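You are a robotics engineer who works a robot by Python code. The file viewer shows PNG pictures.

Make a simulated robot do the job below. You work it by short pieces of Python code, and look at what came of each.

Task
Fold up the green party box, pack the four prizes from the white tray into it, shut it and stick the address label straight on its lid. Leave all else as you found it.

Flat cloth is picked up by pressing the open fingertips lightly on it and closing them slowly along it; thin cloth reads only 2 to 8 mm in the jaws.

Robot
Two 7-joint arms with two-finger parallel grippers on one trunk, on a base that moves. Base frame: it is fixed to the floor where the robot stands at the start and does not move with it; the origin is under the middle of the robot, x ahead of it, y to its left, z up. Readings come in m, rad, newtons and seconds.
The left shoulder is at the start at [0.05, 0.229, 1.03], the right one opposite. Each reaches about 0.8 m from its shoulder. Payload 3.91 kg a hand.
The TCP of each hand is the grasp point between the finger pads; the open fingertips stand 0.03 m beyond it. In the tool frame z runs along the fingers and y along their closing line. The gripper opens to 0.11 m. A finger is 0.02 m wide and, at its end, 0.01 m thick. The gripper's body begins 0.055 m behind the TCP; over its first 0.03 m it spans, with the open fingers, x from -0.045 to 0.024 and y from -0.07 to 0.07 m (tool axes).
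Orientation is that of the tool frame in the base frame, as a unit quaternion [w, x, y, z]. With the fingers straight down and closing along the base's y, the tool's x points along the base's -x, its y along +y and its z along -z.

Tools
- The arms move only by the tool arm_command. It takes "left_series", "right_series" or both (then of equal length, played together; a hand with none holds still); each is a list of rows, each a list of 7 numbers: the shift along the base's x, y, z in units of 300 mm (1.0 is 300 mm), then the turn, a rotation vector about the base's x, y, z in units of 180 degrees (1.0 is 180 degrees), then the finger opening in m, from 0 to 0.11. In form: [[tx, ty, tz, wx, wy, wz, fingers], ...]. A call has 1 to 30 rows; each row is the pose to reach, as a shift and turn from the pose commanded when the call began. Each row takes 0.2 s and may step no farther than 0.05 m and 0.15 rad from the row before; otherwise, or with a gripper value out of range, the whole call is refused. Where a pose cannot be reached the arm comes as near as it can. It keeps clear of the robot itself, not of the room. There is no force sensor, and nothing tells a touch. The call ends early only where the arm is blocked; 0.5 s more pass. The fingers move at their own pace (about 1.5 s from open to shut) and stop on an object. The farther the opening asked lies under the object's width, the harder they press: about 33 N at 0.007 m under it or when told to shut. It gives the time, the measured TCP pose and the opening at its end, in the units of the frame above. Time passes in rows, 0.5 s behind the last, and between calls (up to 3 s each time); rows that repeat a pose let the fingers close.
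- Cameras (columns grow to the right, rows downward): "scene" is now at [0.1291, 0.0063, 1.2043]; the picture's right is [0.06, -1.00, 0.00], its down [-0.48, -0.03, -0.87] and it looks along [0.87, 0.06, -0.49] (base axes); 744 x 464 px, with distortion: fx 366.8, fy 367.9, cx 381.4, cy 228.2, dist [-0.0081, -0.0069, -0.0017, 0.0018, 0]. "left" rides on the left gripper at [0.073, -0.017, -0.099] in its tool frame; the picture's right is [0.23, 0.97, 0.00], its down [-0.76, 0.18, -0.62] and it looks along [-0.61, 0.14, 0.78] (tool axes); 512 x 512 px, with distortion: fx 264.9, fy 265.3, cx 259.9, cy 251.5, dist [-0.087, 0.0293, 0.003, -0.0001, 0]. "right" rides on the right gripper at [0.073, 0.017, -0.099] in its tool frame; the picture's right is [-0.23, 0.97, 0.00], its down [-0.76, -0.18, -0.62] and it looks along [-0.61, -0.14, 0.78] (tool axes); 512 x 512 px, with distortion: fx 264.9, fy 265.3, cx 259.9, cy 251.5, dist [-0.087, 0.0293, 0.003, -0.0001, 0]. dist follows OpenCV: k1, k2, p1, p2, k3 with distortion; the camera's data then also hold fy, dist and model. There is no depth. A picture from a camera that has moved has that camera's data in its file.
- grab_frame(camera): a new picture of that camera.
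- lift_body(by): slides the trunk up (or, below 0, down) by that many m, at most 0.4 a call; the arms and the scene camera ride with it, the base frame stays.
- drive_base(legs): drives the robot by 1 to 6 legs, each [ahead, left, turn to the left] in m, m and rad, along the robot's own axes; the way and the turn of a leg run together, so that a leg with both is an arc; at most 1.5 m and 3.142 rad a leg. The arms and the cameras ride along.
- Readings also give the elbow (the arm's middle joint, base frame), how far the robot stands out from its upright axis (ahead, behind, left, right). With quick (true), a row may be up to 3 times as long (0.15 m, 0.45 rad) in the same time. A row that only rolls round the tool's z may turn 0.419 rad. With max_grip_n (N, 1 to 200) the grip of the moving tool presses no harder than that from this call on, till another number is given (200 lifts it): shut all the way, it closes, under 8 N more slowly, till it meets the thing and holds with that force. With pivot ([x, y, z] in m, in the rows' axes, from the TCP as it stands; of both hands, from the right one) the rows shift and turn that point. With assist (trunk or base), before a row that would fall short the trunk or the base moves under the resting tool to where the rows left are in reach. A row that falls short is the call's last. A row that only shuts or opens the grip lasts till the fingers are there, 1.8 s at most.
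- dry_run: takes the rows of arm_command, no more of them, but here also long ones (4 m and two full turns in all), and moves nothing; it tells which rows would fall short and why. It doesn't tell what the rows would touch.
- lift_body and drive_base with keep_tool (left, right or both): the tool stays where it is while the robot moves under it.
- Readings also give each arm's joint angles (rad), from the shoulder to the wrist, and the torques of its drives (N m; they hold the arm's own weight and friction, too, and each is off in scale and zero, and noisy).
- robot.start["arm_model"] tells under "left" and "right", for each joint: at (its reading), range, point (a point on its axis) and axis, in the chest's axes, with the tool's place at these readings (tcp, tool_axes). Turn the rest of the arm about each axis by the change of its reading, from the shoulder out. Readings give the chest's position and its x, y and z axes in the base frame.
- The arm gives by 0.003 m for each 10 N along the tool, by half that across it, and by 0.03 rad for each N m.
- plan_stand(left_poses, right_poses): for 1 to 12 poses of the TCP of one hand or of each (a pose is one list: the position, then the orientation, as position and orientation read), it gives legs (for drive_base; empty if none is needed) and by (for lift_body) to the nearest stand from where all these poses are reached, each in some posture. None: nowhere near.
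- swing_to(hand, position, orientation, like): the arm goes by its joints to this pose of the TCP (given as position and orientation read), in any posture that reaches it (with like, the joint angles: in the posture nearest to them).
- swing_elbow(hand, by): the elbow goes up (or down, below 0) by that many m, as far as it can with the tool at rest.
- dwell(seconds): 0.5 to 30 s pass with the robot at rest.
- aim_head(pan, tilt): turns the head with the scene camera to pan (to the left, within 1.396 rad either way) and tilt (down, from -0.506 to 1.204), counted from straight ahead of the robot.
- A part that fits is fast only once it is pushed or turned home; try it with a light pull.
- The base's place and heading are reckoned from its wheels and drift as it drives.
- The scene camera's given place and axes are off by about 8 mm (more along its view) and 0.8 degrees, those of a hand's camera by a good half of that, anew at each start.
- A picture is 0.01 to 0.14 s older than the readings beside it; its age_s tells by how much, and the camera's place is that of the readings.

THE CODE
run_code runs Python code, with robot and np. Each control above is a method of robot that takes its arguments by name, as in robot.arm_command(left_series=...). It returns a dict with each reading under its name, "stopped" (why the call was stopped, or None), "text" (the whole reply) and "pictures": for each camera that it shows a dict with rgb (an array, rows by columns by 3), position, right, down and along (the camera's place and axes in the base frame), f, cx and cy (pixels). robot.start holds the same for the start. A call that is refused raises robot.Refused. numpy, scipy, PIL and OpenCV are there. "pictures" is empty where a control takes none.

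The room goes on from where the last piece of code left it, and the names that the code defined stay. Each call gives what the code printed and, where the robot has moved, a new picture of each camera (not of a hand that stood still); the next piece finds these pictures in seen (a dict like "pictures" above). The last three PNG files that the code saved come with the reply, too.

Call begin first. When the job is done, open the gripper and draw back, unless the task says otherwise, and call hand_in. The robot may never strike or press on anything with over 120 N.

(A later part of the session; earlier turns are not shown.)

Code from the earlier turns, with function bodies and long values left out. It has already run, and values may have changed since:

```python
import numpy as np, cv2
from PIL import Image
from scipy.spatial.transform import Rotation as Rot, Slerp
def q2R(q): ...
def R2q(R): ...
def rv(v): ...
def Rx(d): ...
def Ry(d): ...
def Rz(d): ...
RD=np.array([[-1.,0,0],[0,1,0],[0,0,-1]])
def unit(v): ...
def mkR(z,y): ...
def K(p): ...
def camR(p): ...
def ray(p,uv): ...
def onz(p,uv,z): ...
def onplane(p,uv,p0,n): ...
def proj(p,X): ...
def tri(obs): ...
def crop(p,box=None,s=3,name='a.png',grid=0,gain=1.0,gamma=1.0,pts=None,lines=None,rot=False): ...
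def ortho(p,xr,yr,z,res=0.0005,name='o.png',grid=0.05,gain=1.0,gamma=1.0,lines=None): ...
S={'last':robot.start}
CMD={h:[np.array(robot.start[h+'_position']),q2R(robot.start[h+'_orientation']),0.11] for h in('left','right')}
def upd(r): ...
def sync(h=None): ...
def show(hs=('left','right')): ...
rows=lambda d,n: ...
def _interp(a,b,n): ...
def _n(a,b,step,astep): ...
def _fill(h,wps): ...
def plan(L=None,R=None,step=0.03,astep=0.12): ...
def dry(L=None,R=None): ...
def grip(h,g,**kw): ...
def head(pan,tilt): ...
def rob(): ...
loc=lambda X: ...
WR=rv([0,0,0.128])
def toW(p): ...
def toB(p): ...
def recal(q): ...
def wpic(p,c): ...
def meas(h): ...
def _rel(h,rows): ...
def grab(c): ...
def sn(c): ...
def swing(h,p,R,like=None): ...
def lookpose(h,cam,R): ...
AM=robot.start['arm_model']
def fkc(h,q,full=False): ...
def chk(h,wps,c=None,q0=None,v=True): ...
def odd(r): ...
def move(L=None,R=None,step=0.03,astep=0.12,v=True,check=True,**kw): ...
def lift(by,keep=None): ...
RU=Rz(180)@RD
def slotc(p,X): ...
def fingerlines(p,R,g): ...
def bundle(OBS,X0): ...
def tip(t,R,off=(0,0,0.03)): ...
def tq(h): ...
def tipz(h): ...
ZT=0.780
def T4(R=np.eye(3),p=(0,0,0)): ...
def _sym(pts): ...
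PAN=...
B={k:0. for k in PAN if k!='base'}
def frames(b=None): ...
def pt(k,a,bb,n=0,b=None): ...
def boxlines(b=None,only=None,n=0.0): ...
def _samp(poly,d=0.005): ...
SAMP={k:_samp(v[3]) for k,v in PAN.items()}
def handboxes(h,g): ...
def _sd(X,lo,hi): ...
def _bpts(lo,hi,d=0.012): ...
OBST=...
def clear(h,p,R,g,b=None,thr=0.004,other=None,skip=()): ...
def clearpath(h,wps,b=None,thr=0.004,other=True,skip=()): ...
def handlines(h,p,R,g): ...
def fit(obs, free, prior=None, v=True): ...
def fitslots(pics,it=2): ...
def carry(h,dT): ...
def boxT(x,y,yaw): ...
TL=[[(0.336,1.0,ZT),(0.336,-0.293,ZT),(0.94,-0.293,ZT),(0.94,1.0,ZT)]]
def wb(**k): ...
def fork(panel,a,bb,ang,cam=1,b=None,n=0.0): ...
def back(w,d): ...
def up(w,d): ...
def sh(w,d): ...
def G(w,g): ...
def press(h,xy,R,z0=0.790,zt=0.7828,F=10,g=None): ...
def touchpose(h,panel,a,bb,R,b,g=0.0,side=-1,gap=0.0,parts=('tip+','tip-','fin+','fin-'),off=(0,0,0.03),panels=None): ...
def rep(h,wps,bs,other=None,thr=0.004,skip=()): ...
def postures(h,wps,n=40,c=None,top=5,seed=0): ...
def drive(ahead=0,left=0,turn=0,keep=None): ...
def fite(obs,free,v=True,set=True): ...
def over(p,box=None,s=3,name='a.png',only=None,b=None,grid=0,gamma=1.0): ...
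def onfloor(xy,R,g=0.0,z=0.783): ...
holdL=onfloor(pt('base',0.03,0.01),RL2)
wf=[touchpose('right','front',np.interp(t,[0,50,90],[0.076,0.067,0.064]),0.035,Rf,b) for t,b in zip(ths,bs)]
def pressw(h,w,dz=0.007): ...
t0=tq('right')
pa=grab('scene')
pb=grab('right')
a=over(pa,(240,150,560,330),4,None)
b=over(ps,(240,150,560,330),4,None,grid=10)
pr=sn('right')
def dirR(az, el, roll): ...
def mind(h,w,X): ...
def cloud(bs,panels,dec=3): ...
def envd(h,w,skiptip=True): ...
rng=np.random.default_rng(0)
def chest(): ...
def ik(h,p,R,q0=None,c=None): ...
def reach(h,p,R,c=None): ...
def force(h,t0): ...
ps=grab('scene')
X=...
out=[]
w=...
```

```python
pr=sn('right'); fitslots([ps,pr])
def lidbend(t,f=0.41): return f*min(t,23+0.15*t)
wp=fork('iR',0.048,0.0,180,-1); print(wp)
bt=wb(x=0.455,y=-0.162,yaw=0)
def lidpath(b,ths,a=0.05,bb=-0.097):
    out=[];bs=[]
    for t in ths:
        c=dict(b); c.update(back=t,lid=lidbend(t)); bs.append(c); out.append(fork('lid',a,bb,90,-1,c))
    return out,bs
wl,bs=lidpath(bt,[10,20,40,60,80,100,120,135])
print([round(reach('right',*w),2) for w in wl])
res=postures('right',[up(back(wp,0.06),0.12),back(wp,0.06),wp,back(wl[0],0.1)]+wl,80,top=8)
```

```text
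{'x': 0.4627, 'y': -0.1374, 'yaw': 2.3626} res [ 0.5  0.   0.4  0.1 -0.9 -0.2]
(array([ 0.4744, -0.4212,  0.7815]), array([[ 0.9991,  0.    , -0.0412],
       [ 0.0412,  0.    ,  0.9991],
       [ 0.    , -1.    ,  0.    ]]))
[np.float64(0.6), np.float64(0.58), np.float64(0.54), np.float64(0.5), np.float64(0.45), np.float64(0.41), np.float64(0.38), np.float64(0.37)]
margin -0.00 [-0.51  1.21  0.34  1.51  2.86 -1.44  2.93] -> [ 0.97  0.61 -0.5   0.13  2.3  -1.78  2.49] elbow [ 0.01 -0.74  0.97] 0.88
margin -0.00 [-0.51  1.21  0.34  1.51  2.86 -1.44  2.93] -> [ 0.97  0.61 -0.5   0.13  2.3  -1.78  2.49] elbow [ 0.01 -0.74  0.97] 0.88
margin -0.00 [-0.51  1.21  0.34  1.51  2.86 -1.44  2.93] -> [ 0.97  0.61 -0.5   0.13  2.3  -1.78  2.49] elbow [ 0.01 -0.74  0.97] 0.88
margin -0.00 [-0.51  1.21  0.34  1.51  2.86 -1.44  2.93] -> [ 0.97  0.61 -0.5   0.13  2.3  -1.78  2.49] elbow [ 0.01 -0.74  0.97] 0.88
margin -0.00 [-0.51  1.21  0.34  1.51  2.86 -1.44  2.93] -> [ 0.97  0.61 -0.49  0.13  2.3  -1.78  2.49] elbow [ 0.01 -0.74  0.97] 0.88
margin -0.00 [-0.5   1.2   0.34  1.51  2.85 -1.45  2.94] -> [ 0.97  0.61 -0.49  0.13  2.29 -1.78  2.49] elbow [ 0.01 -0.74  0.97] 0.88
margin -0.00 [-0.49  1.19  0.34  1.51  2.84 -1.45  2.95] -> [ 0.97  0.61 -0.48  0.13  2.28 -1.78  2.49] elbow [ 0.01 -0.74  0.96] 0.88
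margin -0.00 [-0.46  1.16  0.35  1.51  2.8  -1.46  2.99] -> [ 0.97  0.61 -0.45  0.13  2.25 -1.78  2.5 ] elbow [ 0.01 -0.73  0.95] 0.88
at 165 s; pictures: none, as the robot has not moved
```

```python
bt=wb(x=0.42,y=-0.162,yaw=0)
wl,bs=lidpath(bt,[10,20,40,60,80,100,120,135])
print([round(reach('right',*w),2) for w in wl],reach('right',*back(wl[0],0.07)))
res=postures('right',[up(back(wp,0.06),0.12),back(wp,0.06),wp,back(wl[0],0.07)]+wl,80,top=12)
```

```text
[np.float64(0.57), np.float64(0.55), np.float64(0.51), np.float64(0.46), np.float64(0.42), np.float64(0.38), np.float64(0.35), np.float64(0.35)] 0.5802962895193038
margin 0.44 [-0.21  1.68 -0.5   1.51  0.3   1.45 -0.7 ] -> [-0.36  0.7   0.16  2.07 -0.94  1.01 -2.52] elbow [ 0.07 -0.76  1.09] 0.84
margin 0.44 [-0.44  1.76 -0.36  1.51  0.4   1.48 -0.78] -> [-0.34  0.62  0.19  2.07 -1.    1.08 -2.47] elbow [ 0.09 -0.75  1.11] 0.83
margin 0.44 [-0.56  1.26  0.33  1.51 -0.21  1.43 -0.27] -> [-0.33  0.55  0.23  2.07 -1.07  1.15 -2.43] elbow [ 0.02 -0.74  0.98] 0.81
margin 0.44 [-0.55  1.25  0.33  1.51 -0.23  1.43 -0.25] -> [-0.32  0.54  0.24  2.07 -1.08  1.16 -2.42] elbow [ 0.02 -0.74  0.98] 0.81
margin 0.44 [-0.54  1.24  0.33  1.51 -0.24  1.43 -0.24] -> [-0.32  0.53  0.24  2.07 -1.08  1.16 -2.42] elbow [ 0.02 -0.74  0.98] 0.81
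margin 0.38 [-0.01  1.65 -0.66  1.51  0.26  1.44 -0.66] -> [-0.38  0.82  0.09  2.07 -0.8   0.91 -2.63] elbow [ 0.06 -0.76  1.08] 0.87
margin 0.31 [ 0.07  1.65 -0.73  1.51  0.24  1.44 -0.65] -> [-0.39  0.89  0.05  2.07 -0.73  0.87 -2.69] elbow [ 0.06 -0.76  1.08] 0.88
margin 0.28 [ 0.11  1.64 -0.76  1.51  0.24  1.43 -0.65] -> [-0.39  0.93  0.03  2.07 -0.68  0.84 -2.73] elbow [ 0.06 -0.76  1.08] 0.89
margin 0.26 [-0.2   0.85  0.51  1.51 -0.72  1.64  0.15] -> [-0.21  0.23  0.4   2.07 -1.3   1.47 -2.29] elbow [ 0.03 -0.69  0.87] 0.77
margin 0.24 [-0.18  0.82  0.52  1.51 -0.75  1.66  0.17] -> [-0.2   0.21  0.41  2.07 -1.31  1.49 -2.29] elbow [ 0.03 -0.68  0.87] 0.77
margin 0.16 [-0.08  0.71  0.6   1.51 -0.88  1.76  0.26] -> [-0.16  0.12  0.47  2.07 -1.37  1.59 -2.26] elbow [ 0.05 -0.66  0.84] 0.76
margin 0.14 [-0.06  0.69  0.62  1.51 -0.9   1.78  0.28] -> [-0.15  0.1   0.48  2.07 -1.38  1.61 -2.26] elbow [ 0.05 -0.65  0.84] 0.76
at 165 s; pictures: none, as the robot has not moved
```

```python
def goswing(h,w,qlike):
    q,e=ik(h,w[0],w[1],qlike); print('ik',np.round(q,2),round(e,4)); return swing(h,w[0],w[1],q)
move(R=[(CMD['right'][0]+[0,-0.04,0.05],None,0.03)])
goswing('right',up(back(wp,0.10),0.2),[0.1,1.64,-0.76,1.51,0.24,1.43,-0.65])
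w=[back(wp,0.09),wp]; clearpath('right',w); move(R=w,step=0.02)
grip('right',0.0,max_grip_n=30)
move(R=[carry('right',boxT(0.42,-0.162,0))],step=0.01)
grip('right',0.03); move(R=[back(CMD['right'],0.06)])
B.update(x=0.42,y=-0.162,yaw=0); ps=grab('scene'); fitslots([ps]); crop(ps,(140,40,700,380),2.7,'a.png',lines=boxlines()+TL)
```

```text
NOTE {'right hand out of reach, approached as far as the arm can': 'row 3 (row 3: joint 7 at its end (1 is at the shoulder); short by 0.021 m and 0.0 rad)'}
STOPPED in rows 0 3 of 3 : None
right p [ 0.5753 -0.4165  0.9957] err mm [ -1.2  12.4 -15.1] rot err [-0. -0.  0.] g 0.03 q [1.993, 1.435, -1.738, 1.89, 1.637, -1.237, -3.016]
Traceback (most recent call last):
  File "code43", line 3, in <module>
    move(R=[(CMD['right'][0]+[0,-0.04,0.05],None,0.03)])
    ~~~~^^^^^^^^^^^^^^^^^^^^^^^^^^^^^^^^^^^^^^^^^^^^^^^^
RuntimeError: stopped
at 166 s; pictures: scene, right
```

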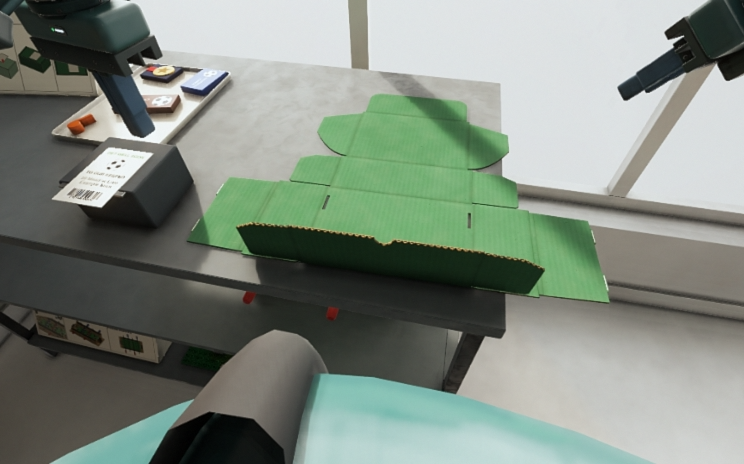

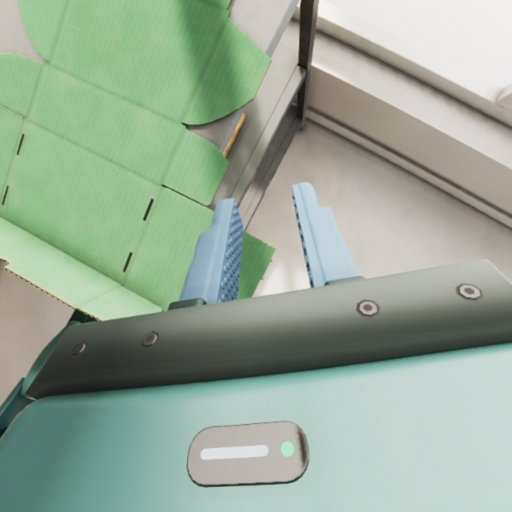

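```python
def goswing(h,w,qlike):
    q,e=ik(h,w[0],w[1],qlike); print('ik',np.round(q,2),round(e,4)); return swing(h,w[0],w[1],q)
goswing('right',up(back(wp,0.10),0.2),[0.1,1.64,-0.76,1.51,0.24,1.43,-0.65])
w=[back(wp,0.09),wp]; clearpath('right',w); move(R=w,step=0.02)
grip('right',0.0,max_grip_n=30)
move(R=[carry('right',boxT(0.42,-0.162,0))],step=0.01)
grip('right',0.03); move(R=[back(CMD['right'],0.06)])
B.update(x=0.42,y=-0.162,yaw=0); ps=grab('scene'); fitslots([ps]); crop(ps,(140,40,700,380),2.7,'a.png',lines=boxlines()+TL); print(chest()[0])
```

```text
ik [ 0.11  1.86 -0.77  1.49  0.4   1.6  -0.6 ] 0.0
right p [ 0.4787 -0.5208  0.981 ] err mm [ 0.2  0.3 -0.5] rot err [ 0.2  0.2 -0.1] g 0.03 q [0.154, 1.838, -0.796, 1.484, 0.37, 1.592, -0.579]
right clear: {}
right p [ 0.4746 -0.4194  0.7802] err mm [ 0.2  1.8 -1.3] rot err [ 0.2  0.2 -0.1] g 0.03 q [0.169, 1.253, -0.792, 1.349, -0.028, 1.319, -0.67]
right p [ 0.4746 -0.4195  0.7804] err mm [ 0.2  1.7 -1.1] rot err [ 0.2  0.2 -0.1] g 0.0025 q [0.169, 1.253, -0.792, 1.349, -0.026, 1.319, -0.67]
right p [ 0.4216 -0.445   0.7822] err mm [1.6 1.  0.7] rot err [-0.2 -0.1  0. ] g 0.0022 q [-0.07, 1.433, -0.796, 1.524, 0.178, 1.295, -0.911]
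right p [ 0.4215 -0.4451  0.7822] err mm [1.5 0.9 0.7] rot err [-0.2 -0.1  0. ] g 0.0304 q [-0.07, 1.433, -0.796, 1.524, 0.178, 1.293, -0.911]
right p [ 0.4234 -0.5055  0.7814] err mm [ 3.4  0.5 -0.1] rot err [-0.2 -0.1  0. ] g 0.0304 q [-0.108, 1.452, -0.806, 1.347, 0.195, 1.494, -0.92]
{'x': 0.4212, 'y': -0.1604, 'yaw': -0.0995} res [-0. -0.  0.  0.]
[-0.0024 -0.2174  1.0706]
at 178 s; pictures: scene, right, a.png
```

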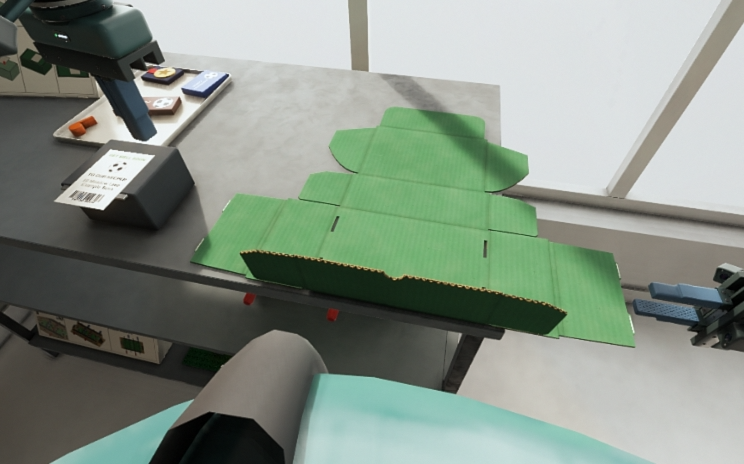

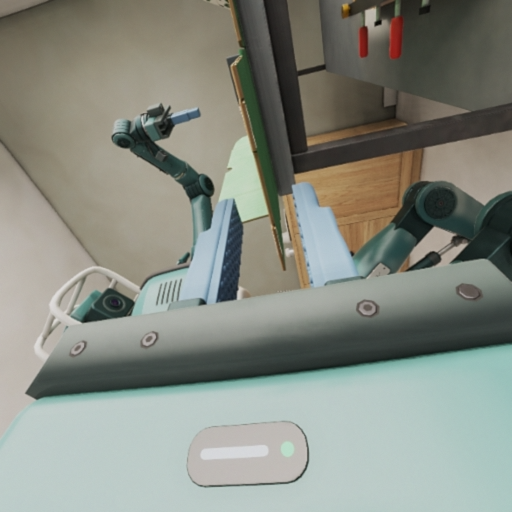

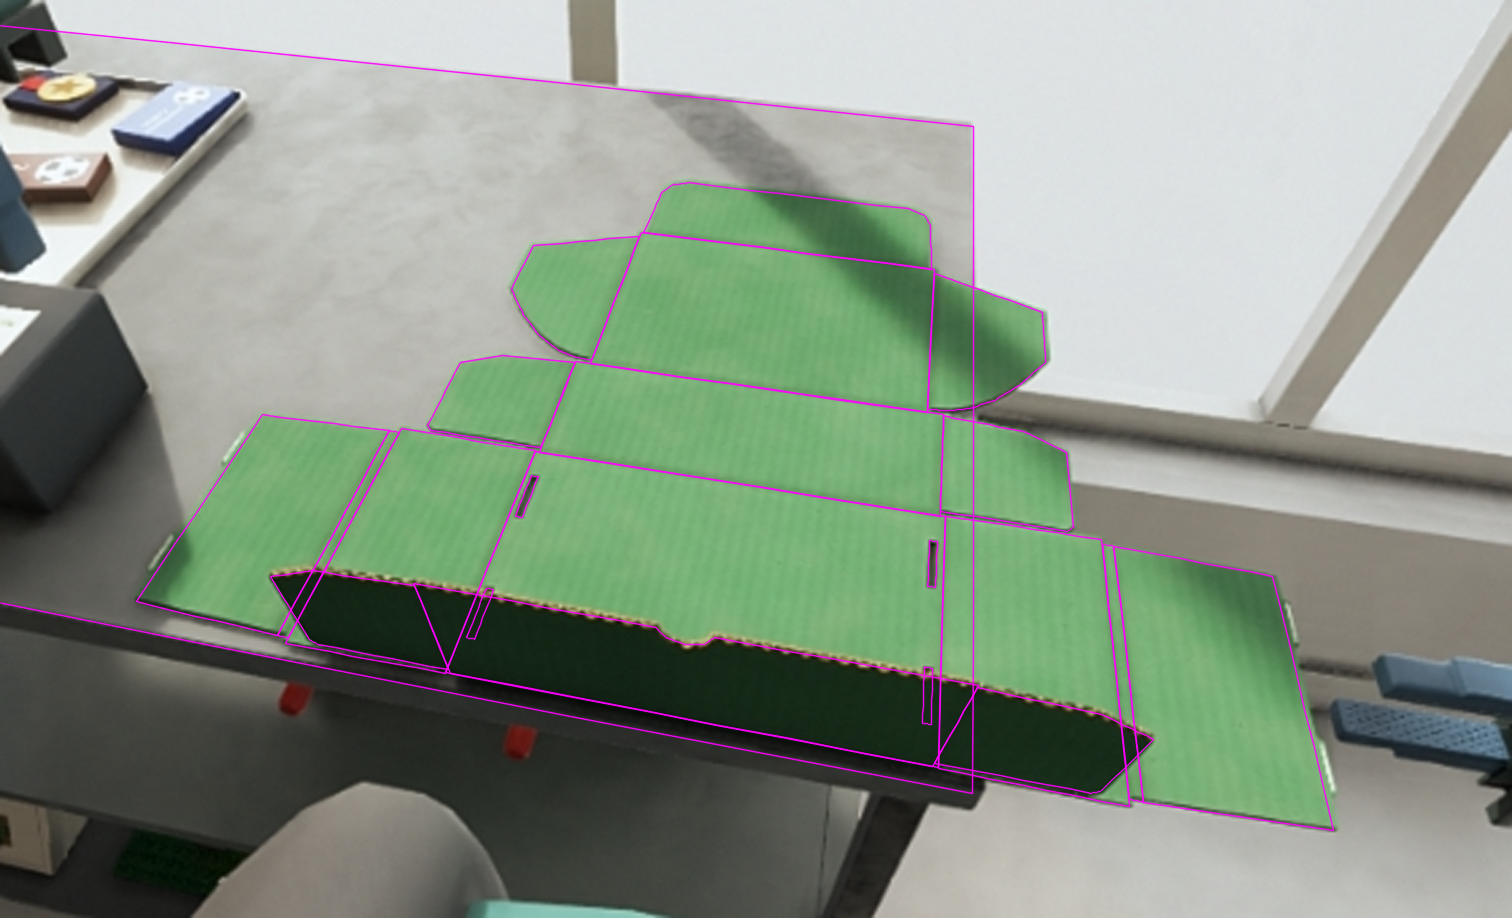

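```python
OBST['table']=((0.338,-0.295,0.755),(0.94,1.03,ZT))
holdL=onfloor(pt('base',0.005,-0.025),dirR(-25,58,155))
print(clear('left',*holdL,wb(back=105,lid=14),thr=0.015,skip=('base',)))
w=[up(holdL,0.13),up(holdL,0.02)]; clearpath('left',w); dry(L=w); 
move(L=w); pressw('left',holdL,0.010)
w0=G(fork('lid',0.05,-0.142,90,-1),0.012)
w=[G(back(w0,0.17),0.02),G(back(w0,0.05),0.02),G(w0,0.02)]; clearpath('right',w); move(R=w,step=0.02)
pr=grab('right'); over(pr,(0,0,512,330),2.5,'a.png')
```

```text
{'cam:front': 6.7, 'tip+:table': 3.0, 'tip-:table': 5.2}
left clear: {}
every row is in reach
left p [ 0.42   -0.1852  0.8336] err mm [ 0.1  2.6 -1.9] rot err [ 0. -0. -0.] g 0.0 q [1.325, 0.15, -1.578, 1.836, 0.873, -1.251, 1.398]
left pressing: dz [ 0.2 -0.6 -1.9] F [-2.4  4.3 14.1]
right clear: {}
Traceback (most recent call last):
  File "code45", line 7, in <module>
    w=[G(back(w0,0.17),0.02),G(back(w0,0.05),0.02),G(w0,0.02)]; clearpath('right',w); move(R=w,step=0.02)
                                                                                      ~~~~^^^^^^^^^^^^^^^
RuntimeError: right would be stretched: 0.645
at 184 s; pictures: scene, left
```

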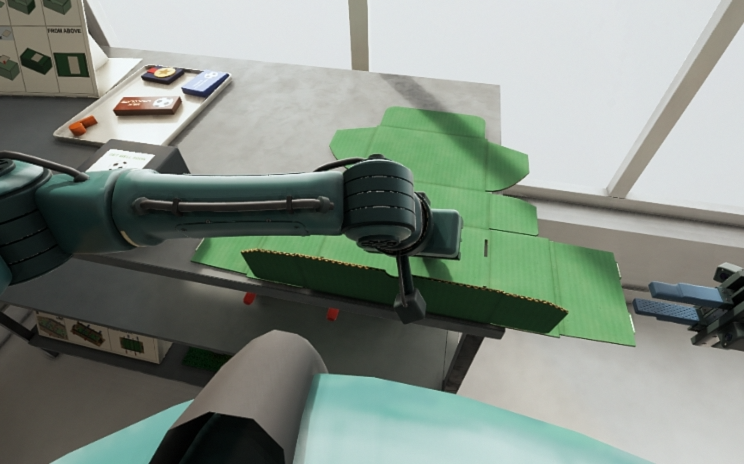

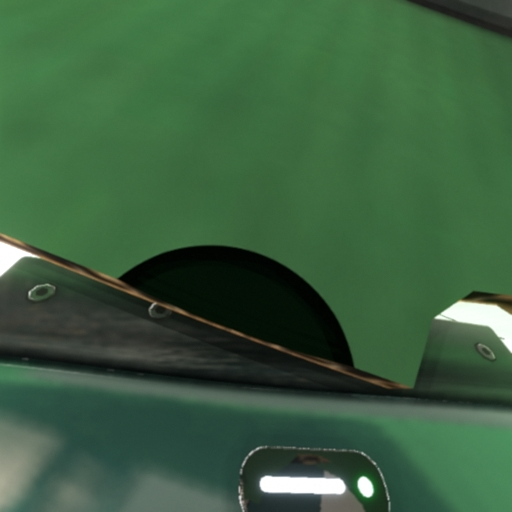

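```python
w=[G(sh(back(w0,0.165),[-0.075,0,0]),0.02),G(sh(back(w0,0.08),[-0.05,0,0]),0.02),G(back(w0,0.045),0.02),G(w0,0.02)]; clearpath('right',w); chk('right',w); move(R=w,step=0.02)
pr=grab('right'); over(pr,(0,0,512,330),2.5,'a.png')
```

```text
right clear: {}
right worst err mm 0.1 max reach 0.602 q end [ 0.76  0.74 -0.86  0.63 -0.38  1.45 -0.4 ]
right p [ 0.629  -0.3339  0.7806] err mm [ 0.1 -1.2 -0.9] rot err [-0.1 -0.2  0.1] g 0.02 q [0.757, 0.733, -0.848, 0.63, -0.393, 1.461, -0.398]
at 189 s; pictures: scene, right, a.png
```

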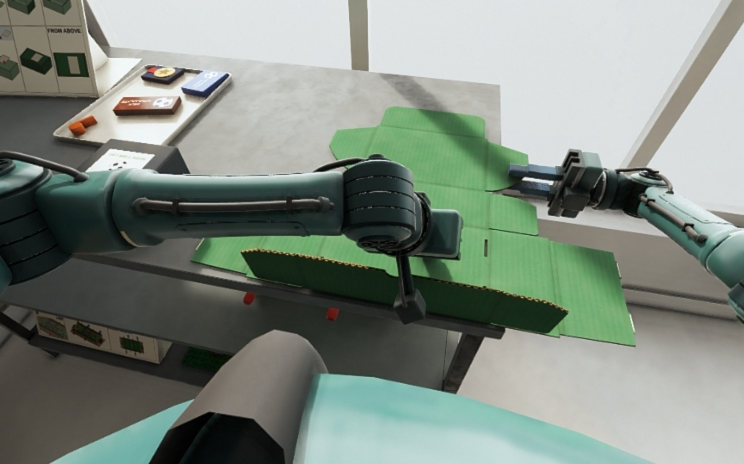

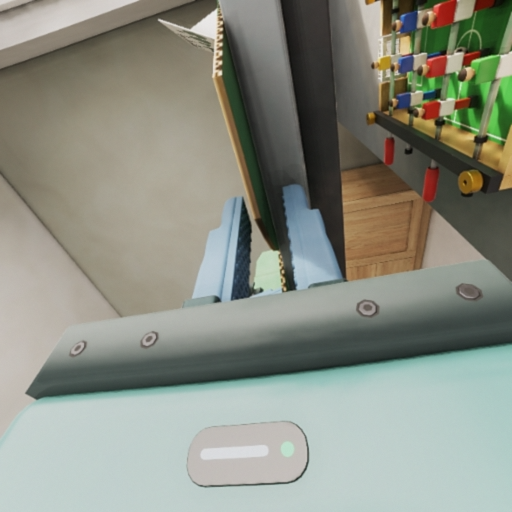

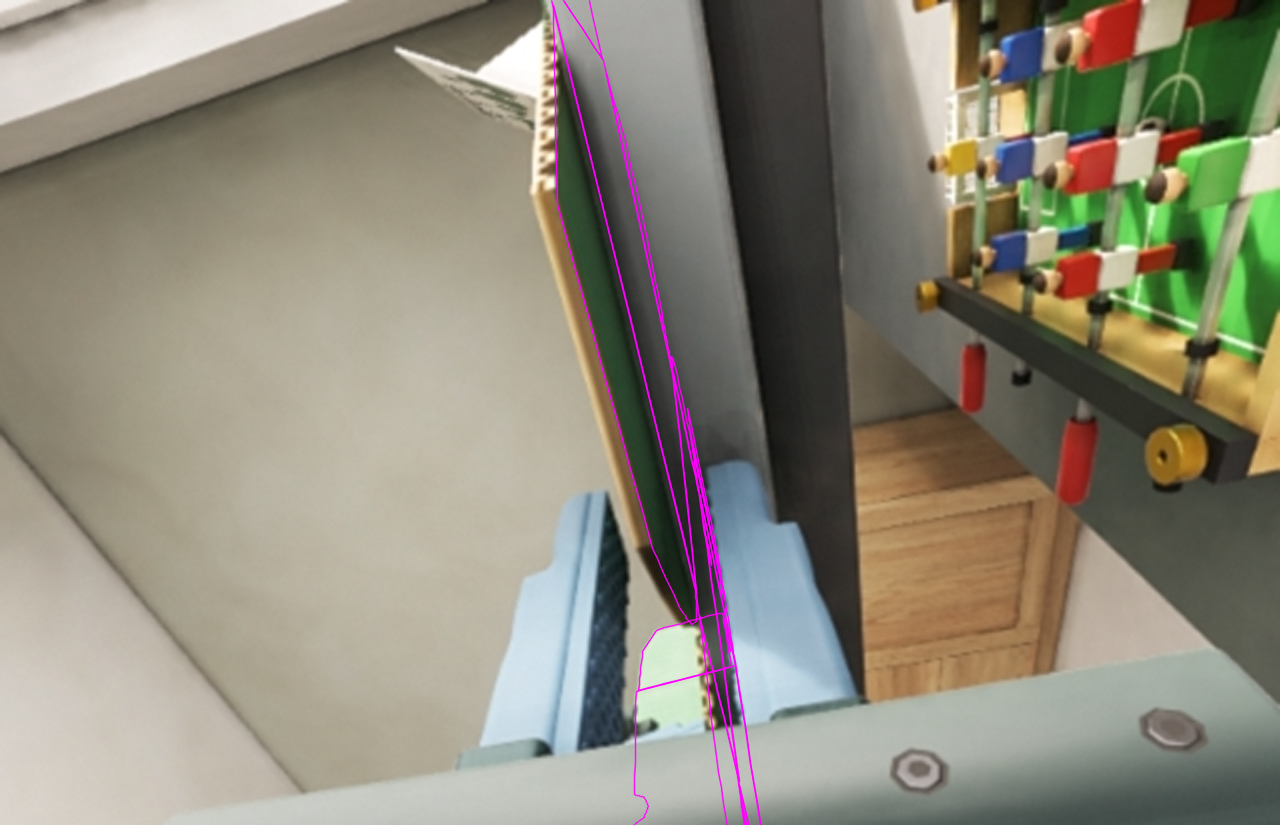

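```python
def lidw(t,a=0.05,bb=-0.097,g=0.014,f=0.41):
    c=wb(back=t,lid=lidbend(t,f)); return G(fork('lid',a,bb,90,-1,c,n=g/2-0.0015),g),c
w1=lidw(11,bb=-0.142,g=0.02)[0]; w2=lidw(11,g=0.02)[0]; print(w1[0],clear('right',*w2,wb(back=11,lid=4.5)))
move(R=[w1,w2],step=0.008)
move(R=[lidw(t)[0] for t in (15,20,30,40,50,60)],step=0.01)
B.update(back=60,lid=lidbend(60))
ps=grab('scene'); over(ps,(200,0,700,380),3,'a.png'); pr=grab('right'); over(pr,(0,0,512,330),2.5,'b.png'); print(force('left',S['leftt0']))
```

```text
[ 0.6233 -0.3327  0.8187] {'tip+:lid': -0.0, 'body:wR': 3.5, 'tip+:wR': -0.0, 'fin+:wR': -0.0}
right p [ 0.624  -0.2875  0.8175] err mm [ 0.6  0.2 -1.2] rot err [-0.   0.1  0.1] g 0.0203 q [0.712, 0.787, -0.794, 0.934, -0.424, 1.246, -0.541]
right p [ 0.5478 -0.2879  0.9022] err mm [ 0.6 -0.3  0.2] rot err [-0.  -0.  -0.1] g 0.0149 q [0.412, 1.044, -0.517, 1.569, -0.449, 0.967, -1.328]
[-1.6342  3.1086 12.3552]
at 195 s; pictures: scene, right, a.png, b.png
```

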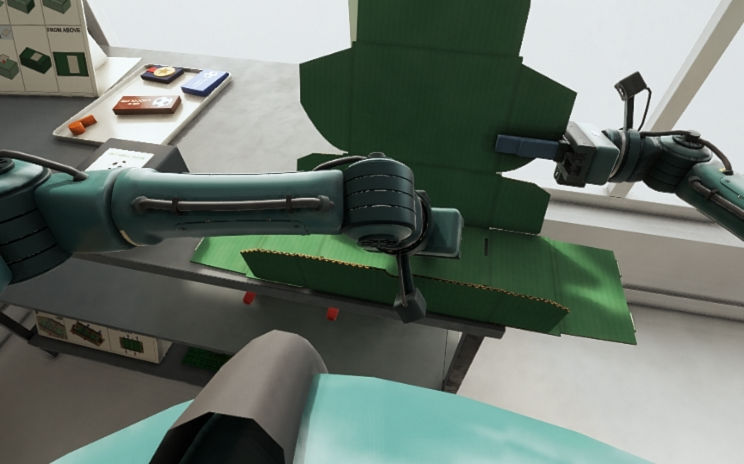

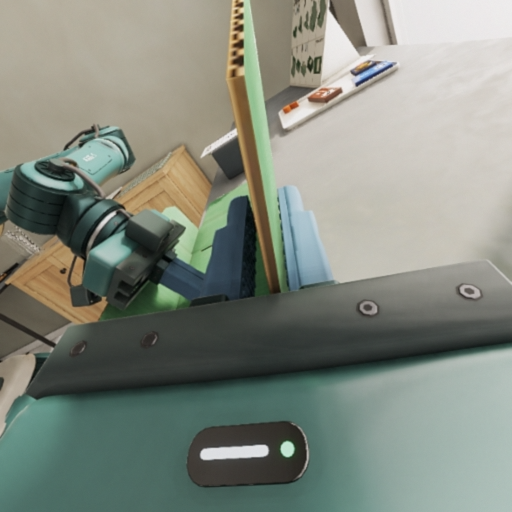

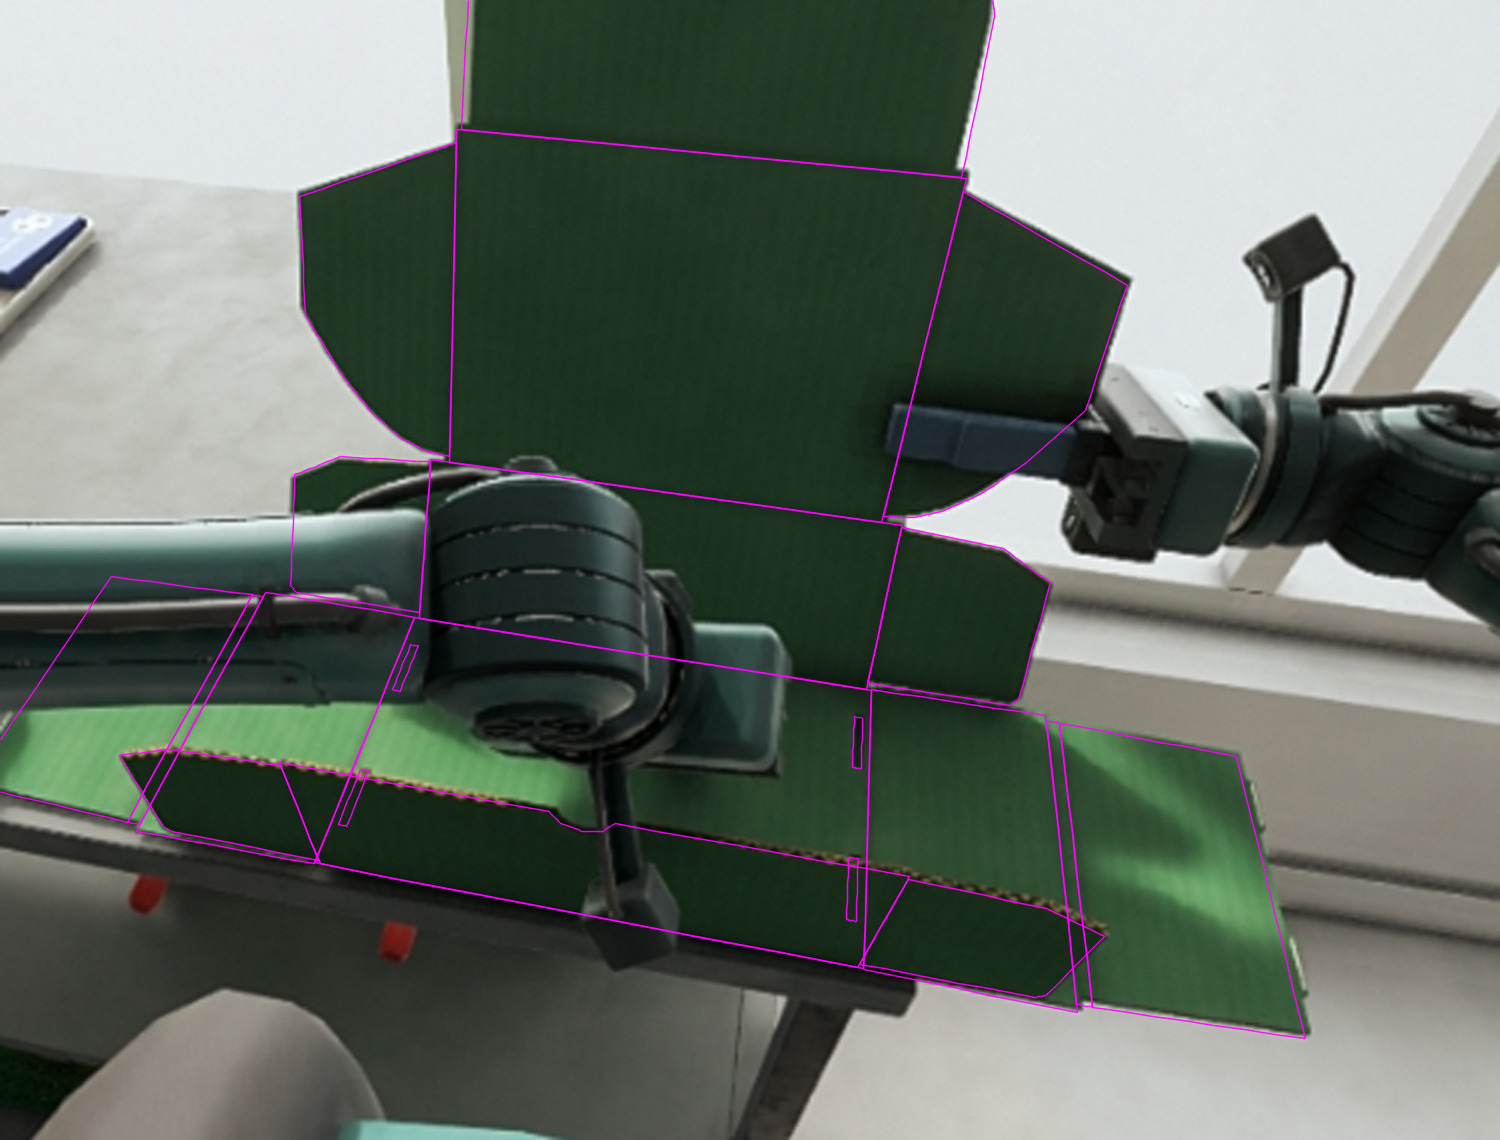

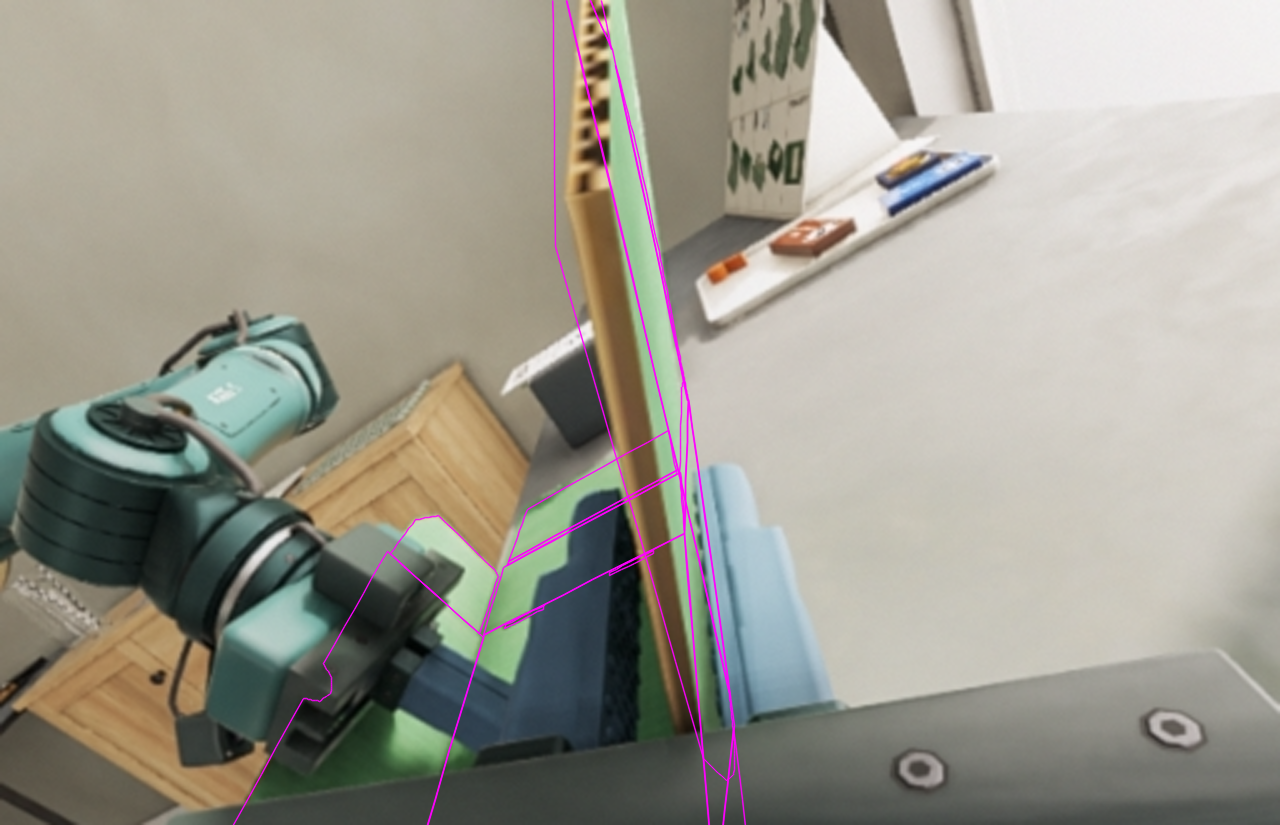

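```python
w,c=lidw(100); print(clear('right',*w,c,other=tuple(CMD['left'])),clear('left',*CMD['left'],c,thr=0.02,skip=('base',)))
move(R=[lidw(t)[0] for t in (70,80,90,100)],step=0.008)
ps=grab('scene'); a=over(ps,(200,0,700,380),2.5,None,b=c); Image.fromarray(a).save('a.png')
def lidw2(t,l,g=0.03,a=0.05,bb=-0.097):
    c=wb(back=t,lid=l); return G(fork('lid',a,bb,90,-1,c),g)
move(R=[lidw2(85,9,0.014),lidw2(72,4,0.02),lidw2(62,0,0.04),lidw2(62,0,0.04)],step=0.008)
B.update(back=62,lid=0); ps=grab('scene'); over(ps,(200,0,700,380),3,'b.png',grid=20)
```

```text
{'tip+:lid': -0.0, 'body:wR': 3.5, 'tip+:wR': -0.0, 'fin+:wR': -0.0} {'body:front': 12.1, 'wrist:front': 11.1, 'cam:front': 7.4, 'tip+:table': -5.4, 'fin+:table': 11.2, 'tip-:table': -3.2, 'fin-:table': 14.8}
right p [ 0.4572 -0.287   0.9037] err mm [ 1.   0.4 -1.3] rot err [-0.1  0.1 -0.2] g 0.0148 q [-0.08, 1.114, -0.159, 1.95, -0.475, 0.806, -2.072]
right p [ 0.5588 -0.2893  0.8982] err mm [-0.1 -1.7  0.2] rot err [-0.1 -0.1 -0.1] g 0.0405 q [0.475, 1.037, -0.583, 1.513, -0.424, 0.986, -1.162]
at 201 s; pictures: scene, right, a.png, b.png
```

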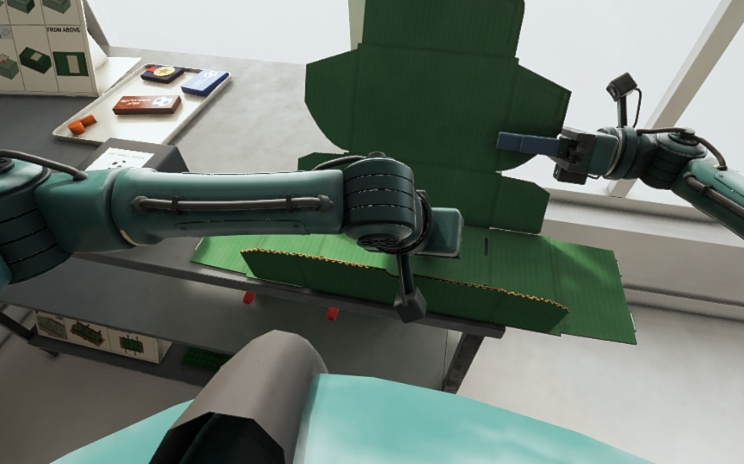

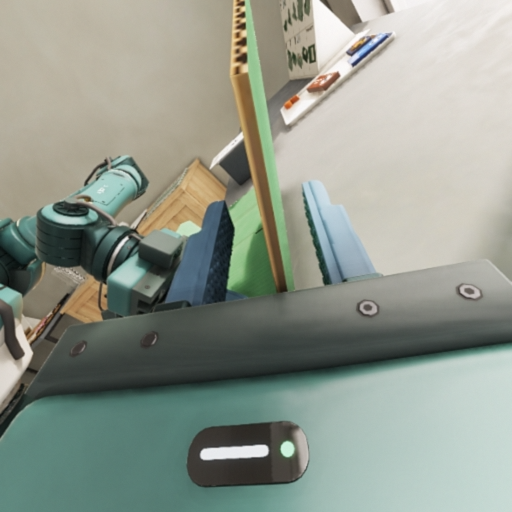

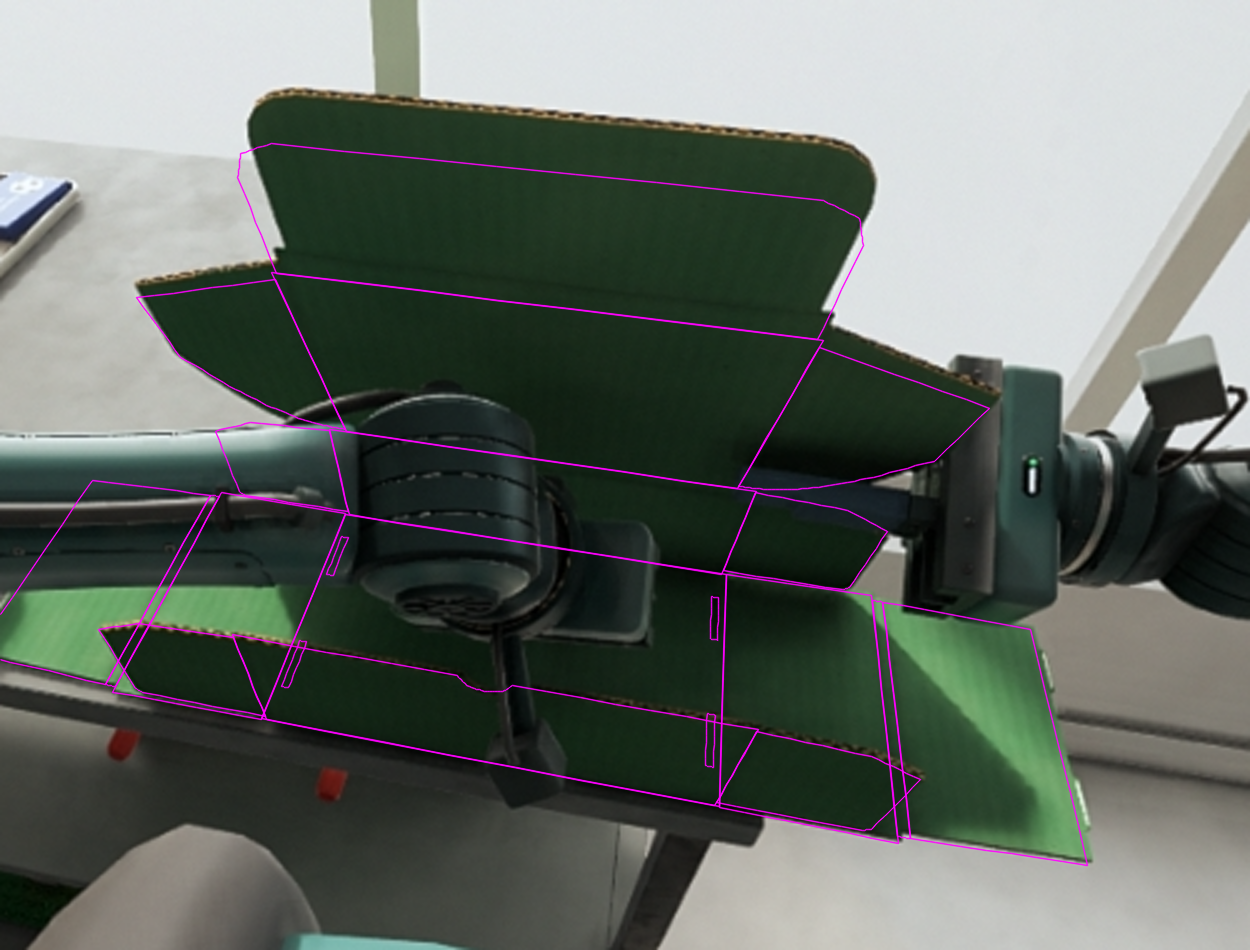

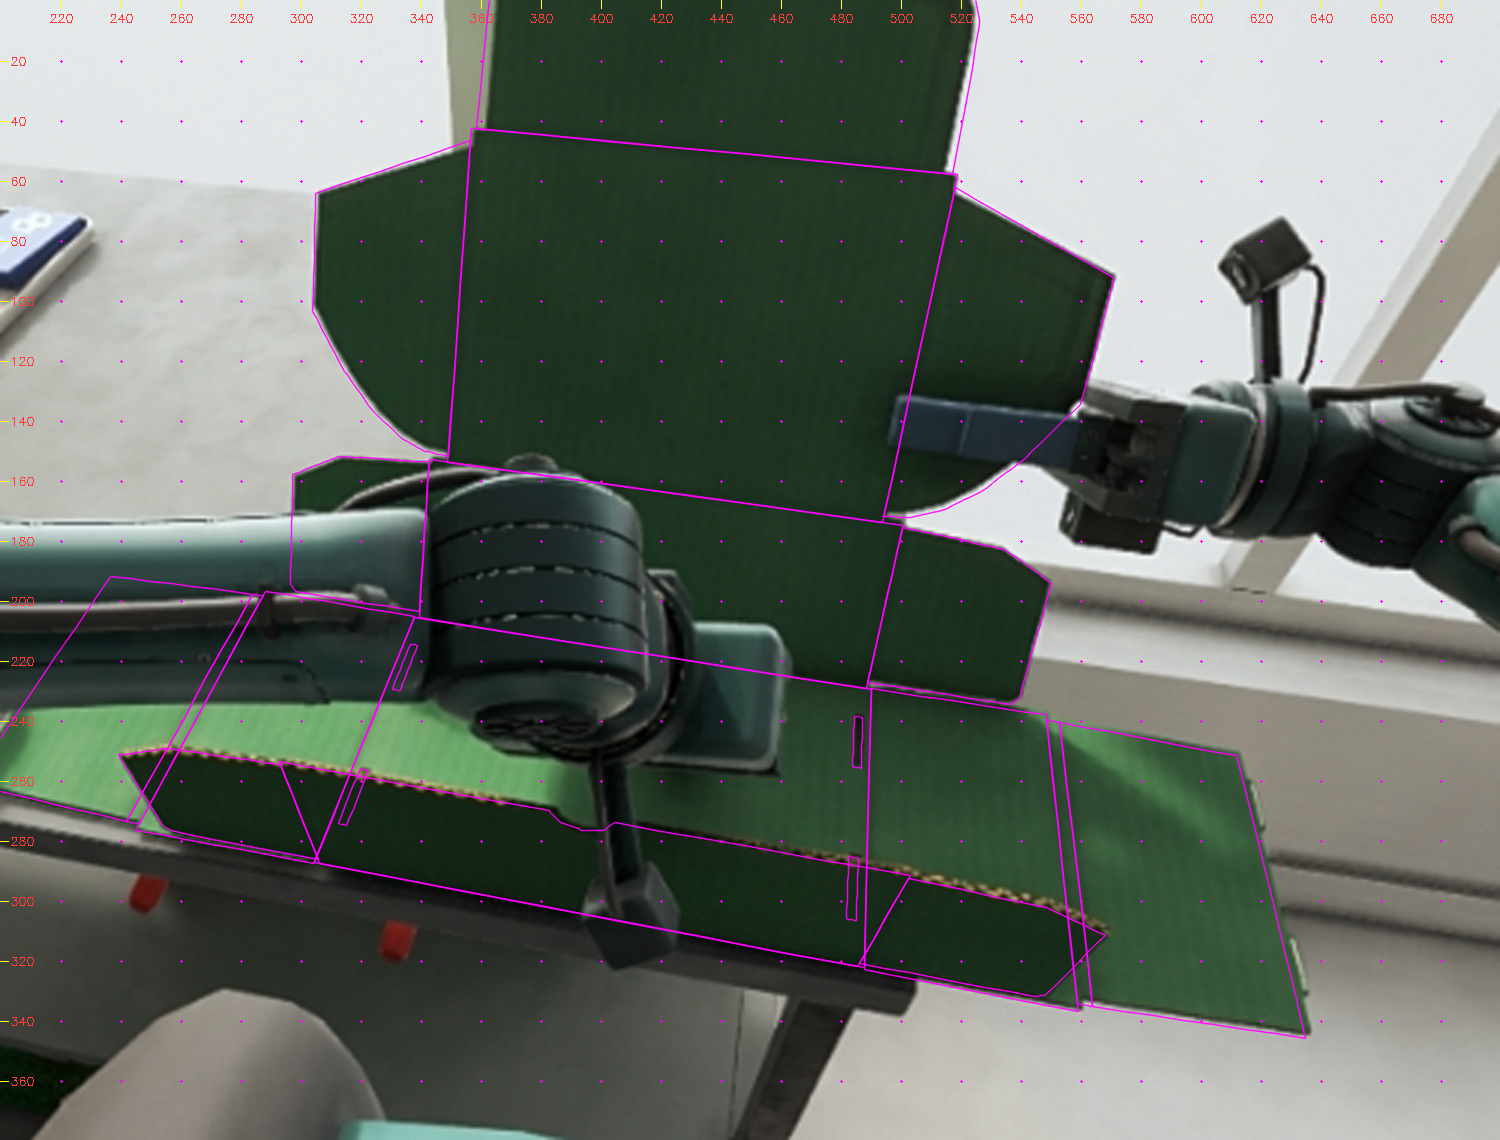

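```python
PAN['tuck']=('lid',(0.148,0),0,_sym([(0,0.101),(0.055,0.0995),(0.067,0.094),(0.073,0.082)])); SAMP['tuck']=_samp(PAN['tuck'][3])
holdL=onfloor(pt('base',0.0,0.218),Rx(-15)@Rz(-90)@RD,0.10)
ths=[62,75,90,100,110,120,128,135]
def lb(t): return min(0.41*(t-62),0.41*(23+0.15*t)-3)
def lidw(t,a=0.05,bb=-0.099,g=0.014):
    c=wb(back=t,lid=lb(t)); return G(fork('lid',a,bb,90,-1,c,n=g/2-0.0015),g),c
wl,bs=zip(*[lidw(t) for t in ths]); rep('right',wl,bs,holdL,skip=('lid','wR'))
for b in bs[3:]: print(clear('left',*holdL,b,thr=0.012,skip=('iL','tL','sL')))
pL,RLc,_=CMD['left']
w=[(pL+[0,0,0.012]-RLc[:,2]*0.0,),(pL+[0,0,0.012]-RLc[:,2]*0.06,),(pL+[-0.03,0.03,0.14],),G(up(holdL,0.12),0.1),up(holdL,0.02)]
clearpath('left',w); chk('left',w);
```

```text
[ 0.554 -0.26   0.901] r0.47  {}
[ 0.521 -0.26   0.911] r0.43  {}
[ 0.482 -0.259  0.911] r0.40  {}
[ 0.459 -0.259  0.906] r0.38  {}
[ 0.437 -0.259  0.897] r0.36  {}
[ 0.417 -0.259  0.885] r0.35  {}
[ 0.404 -0.259  0.872] r0.35  {'body:eFR': -1.3}
[ 0.393 -0.259  0.86 ] r0.35  {'body:eFR': -3.0, 'body:sR': 3.5, 'body:tR': 3.4, 'body:iR': 3.4}
q [-0.4   0.94  0.03  2.07 -0.66  0.84 -2.69]
{'tip+:table': 3.0, 'tip-:table': 3.0}
{'tip+:table': 3.0, 'tip-:table': 3.0}
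{'nub:wL': 11.8, 'tip+:table': 3.0, 'tip-:table': 3.0}
{'nub:wL': 9.3, 'tip+:table': 3.0, 'tip-:table': 3.0}
{'tip+:table': 3.0, 'tip-:table': 3.0}
left clear: {'tip+:base': (4.0, 0.02)}
left worst err mm 0.0 max reach 0.468 q end [ 1.35  0.59 -1.4   1.53  1.61 -1.47 -1.  ]
at 201 s; pictures: none, as the robot has not moved
```

```python
def lidw(t,a=0.05,bb=-0.097,g=0.04,lean=12):
    c=wb(back=t,lid=lb(t)); F=frames(c)['lid']; p,R=fork('lid',a,bb,90,-1,c)
    n=F[:3,2]; sy=-np.sign(R[:,1]@n)   # finger on the outer side
    for s in(1,-1):
        R2=rv(F[:3,0]*np.radians(lean)*s)@R
        if R2[:,2]@n>0: break
    return (tip((F@np.array([a,bb,-0.0015,1]))[:3],R2,(0,sy*g/2,0.03)),R2,g),c
wl,bs=zip(*[lidw(t) for t in ths]); rep('right',wl,bs,holdL)
move(L=w); pressw('left',holdL,0.014)
move(R=list(wl[:5]),step=0.008)
ps=grab('scene'); over(ps,(200,0,700,380),2.5,'a.png',b=bs[4])
```

```text
[ 0.543 -0.262  0.907] r0.50  {'tip+:lid': 0.6, 'tip+:wR': 1.6}
[ 0.509 -0.262  0.913] r0.46  {'tip+:lid': 0.6, 'tip+:wR': 1.6}
[ 0.469 -0.262  0.909] r0.42  {'tip+:lid': 0.6, 'tip+:wR': 1.6}
[ 0.447 -0.262  0.901] r0.40  {'tip+:lid': 0.6, 'tip+:wR': 1.6}
[ 0.427 -0.262  0.891] r0.38  {'tip+:lid': 0.6, 'tip+:wR': 1.6}
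[ 0.408 -0.261  0.876] r0.36  {'tip+:lid': 0.6, 'tip+:wR': 1.6}
[ 0.396 -0.261  0.862] r0.35  {'tip+:lid': 0.6, 'tip+:wR': 1.6}
[ 0.387 -0.261  0.849] r0.34  {'tip+:lid': 0.6, 'tip+:wR': 1.6}
q [-0.33  1.14 -0.06  2.08 -0.68  0.82 -2.61]
left p [0.4205 0.0575 0.8343] err mm [-1.1  1.8 -0.3] rot err [-0.1  0.2  0.1] g 0.1005 q [1.353, 0.593, -1.405, 1.536, 1.613, -1.464, -1.005]
left pressing: dz [-1.  -0.8 -1.3] F [-7.7  0.5 22.4]
right p [ 0.433  -0.2887  0.8936] err mm [ 1.3  2.2 -0.3] rot err [ 0.1 -0.   0.2] g 0.0408 q [0.028, 1.169, -0.269, 1.925, -0.55, 0.962, -2.143]
at 213 s; pictures: scene, right, left, a.png
```

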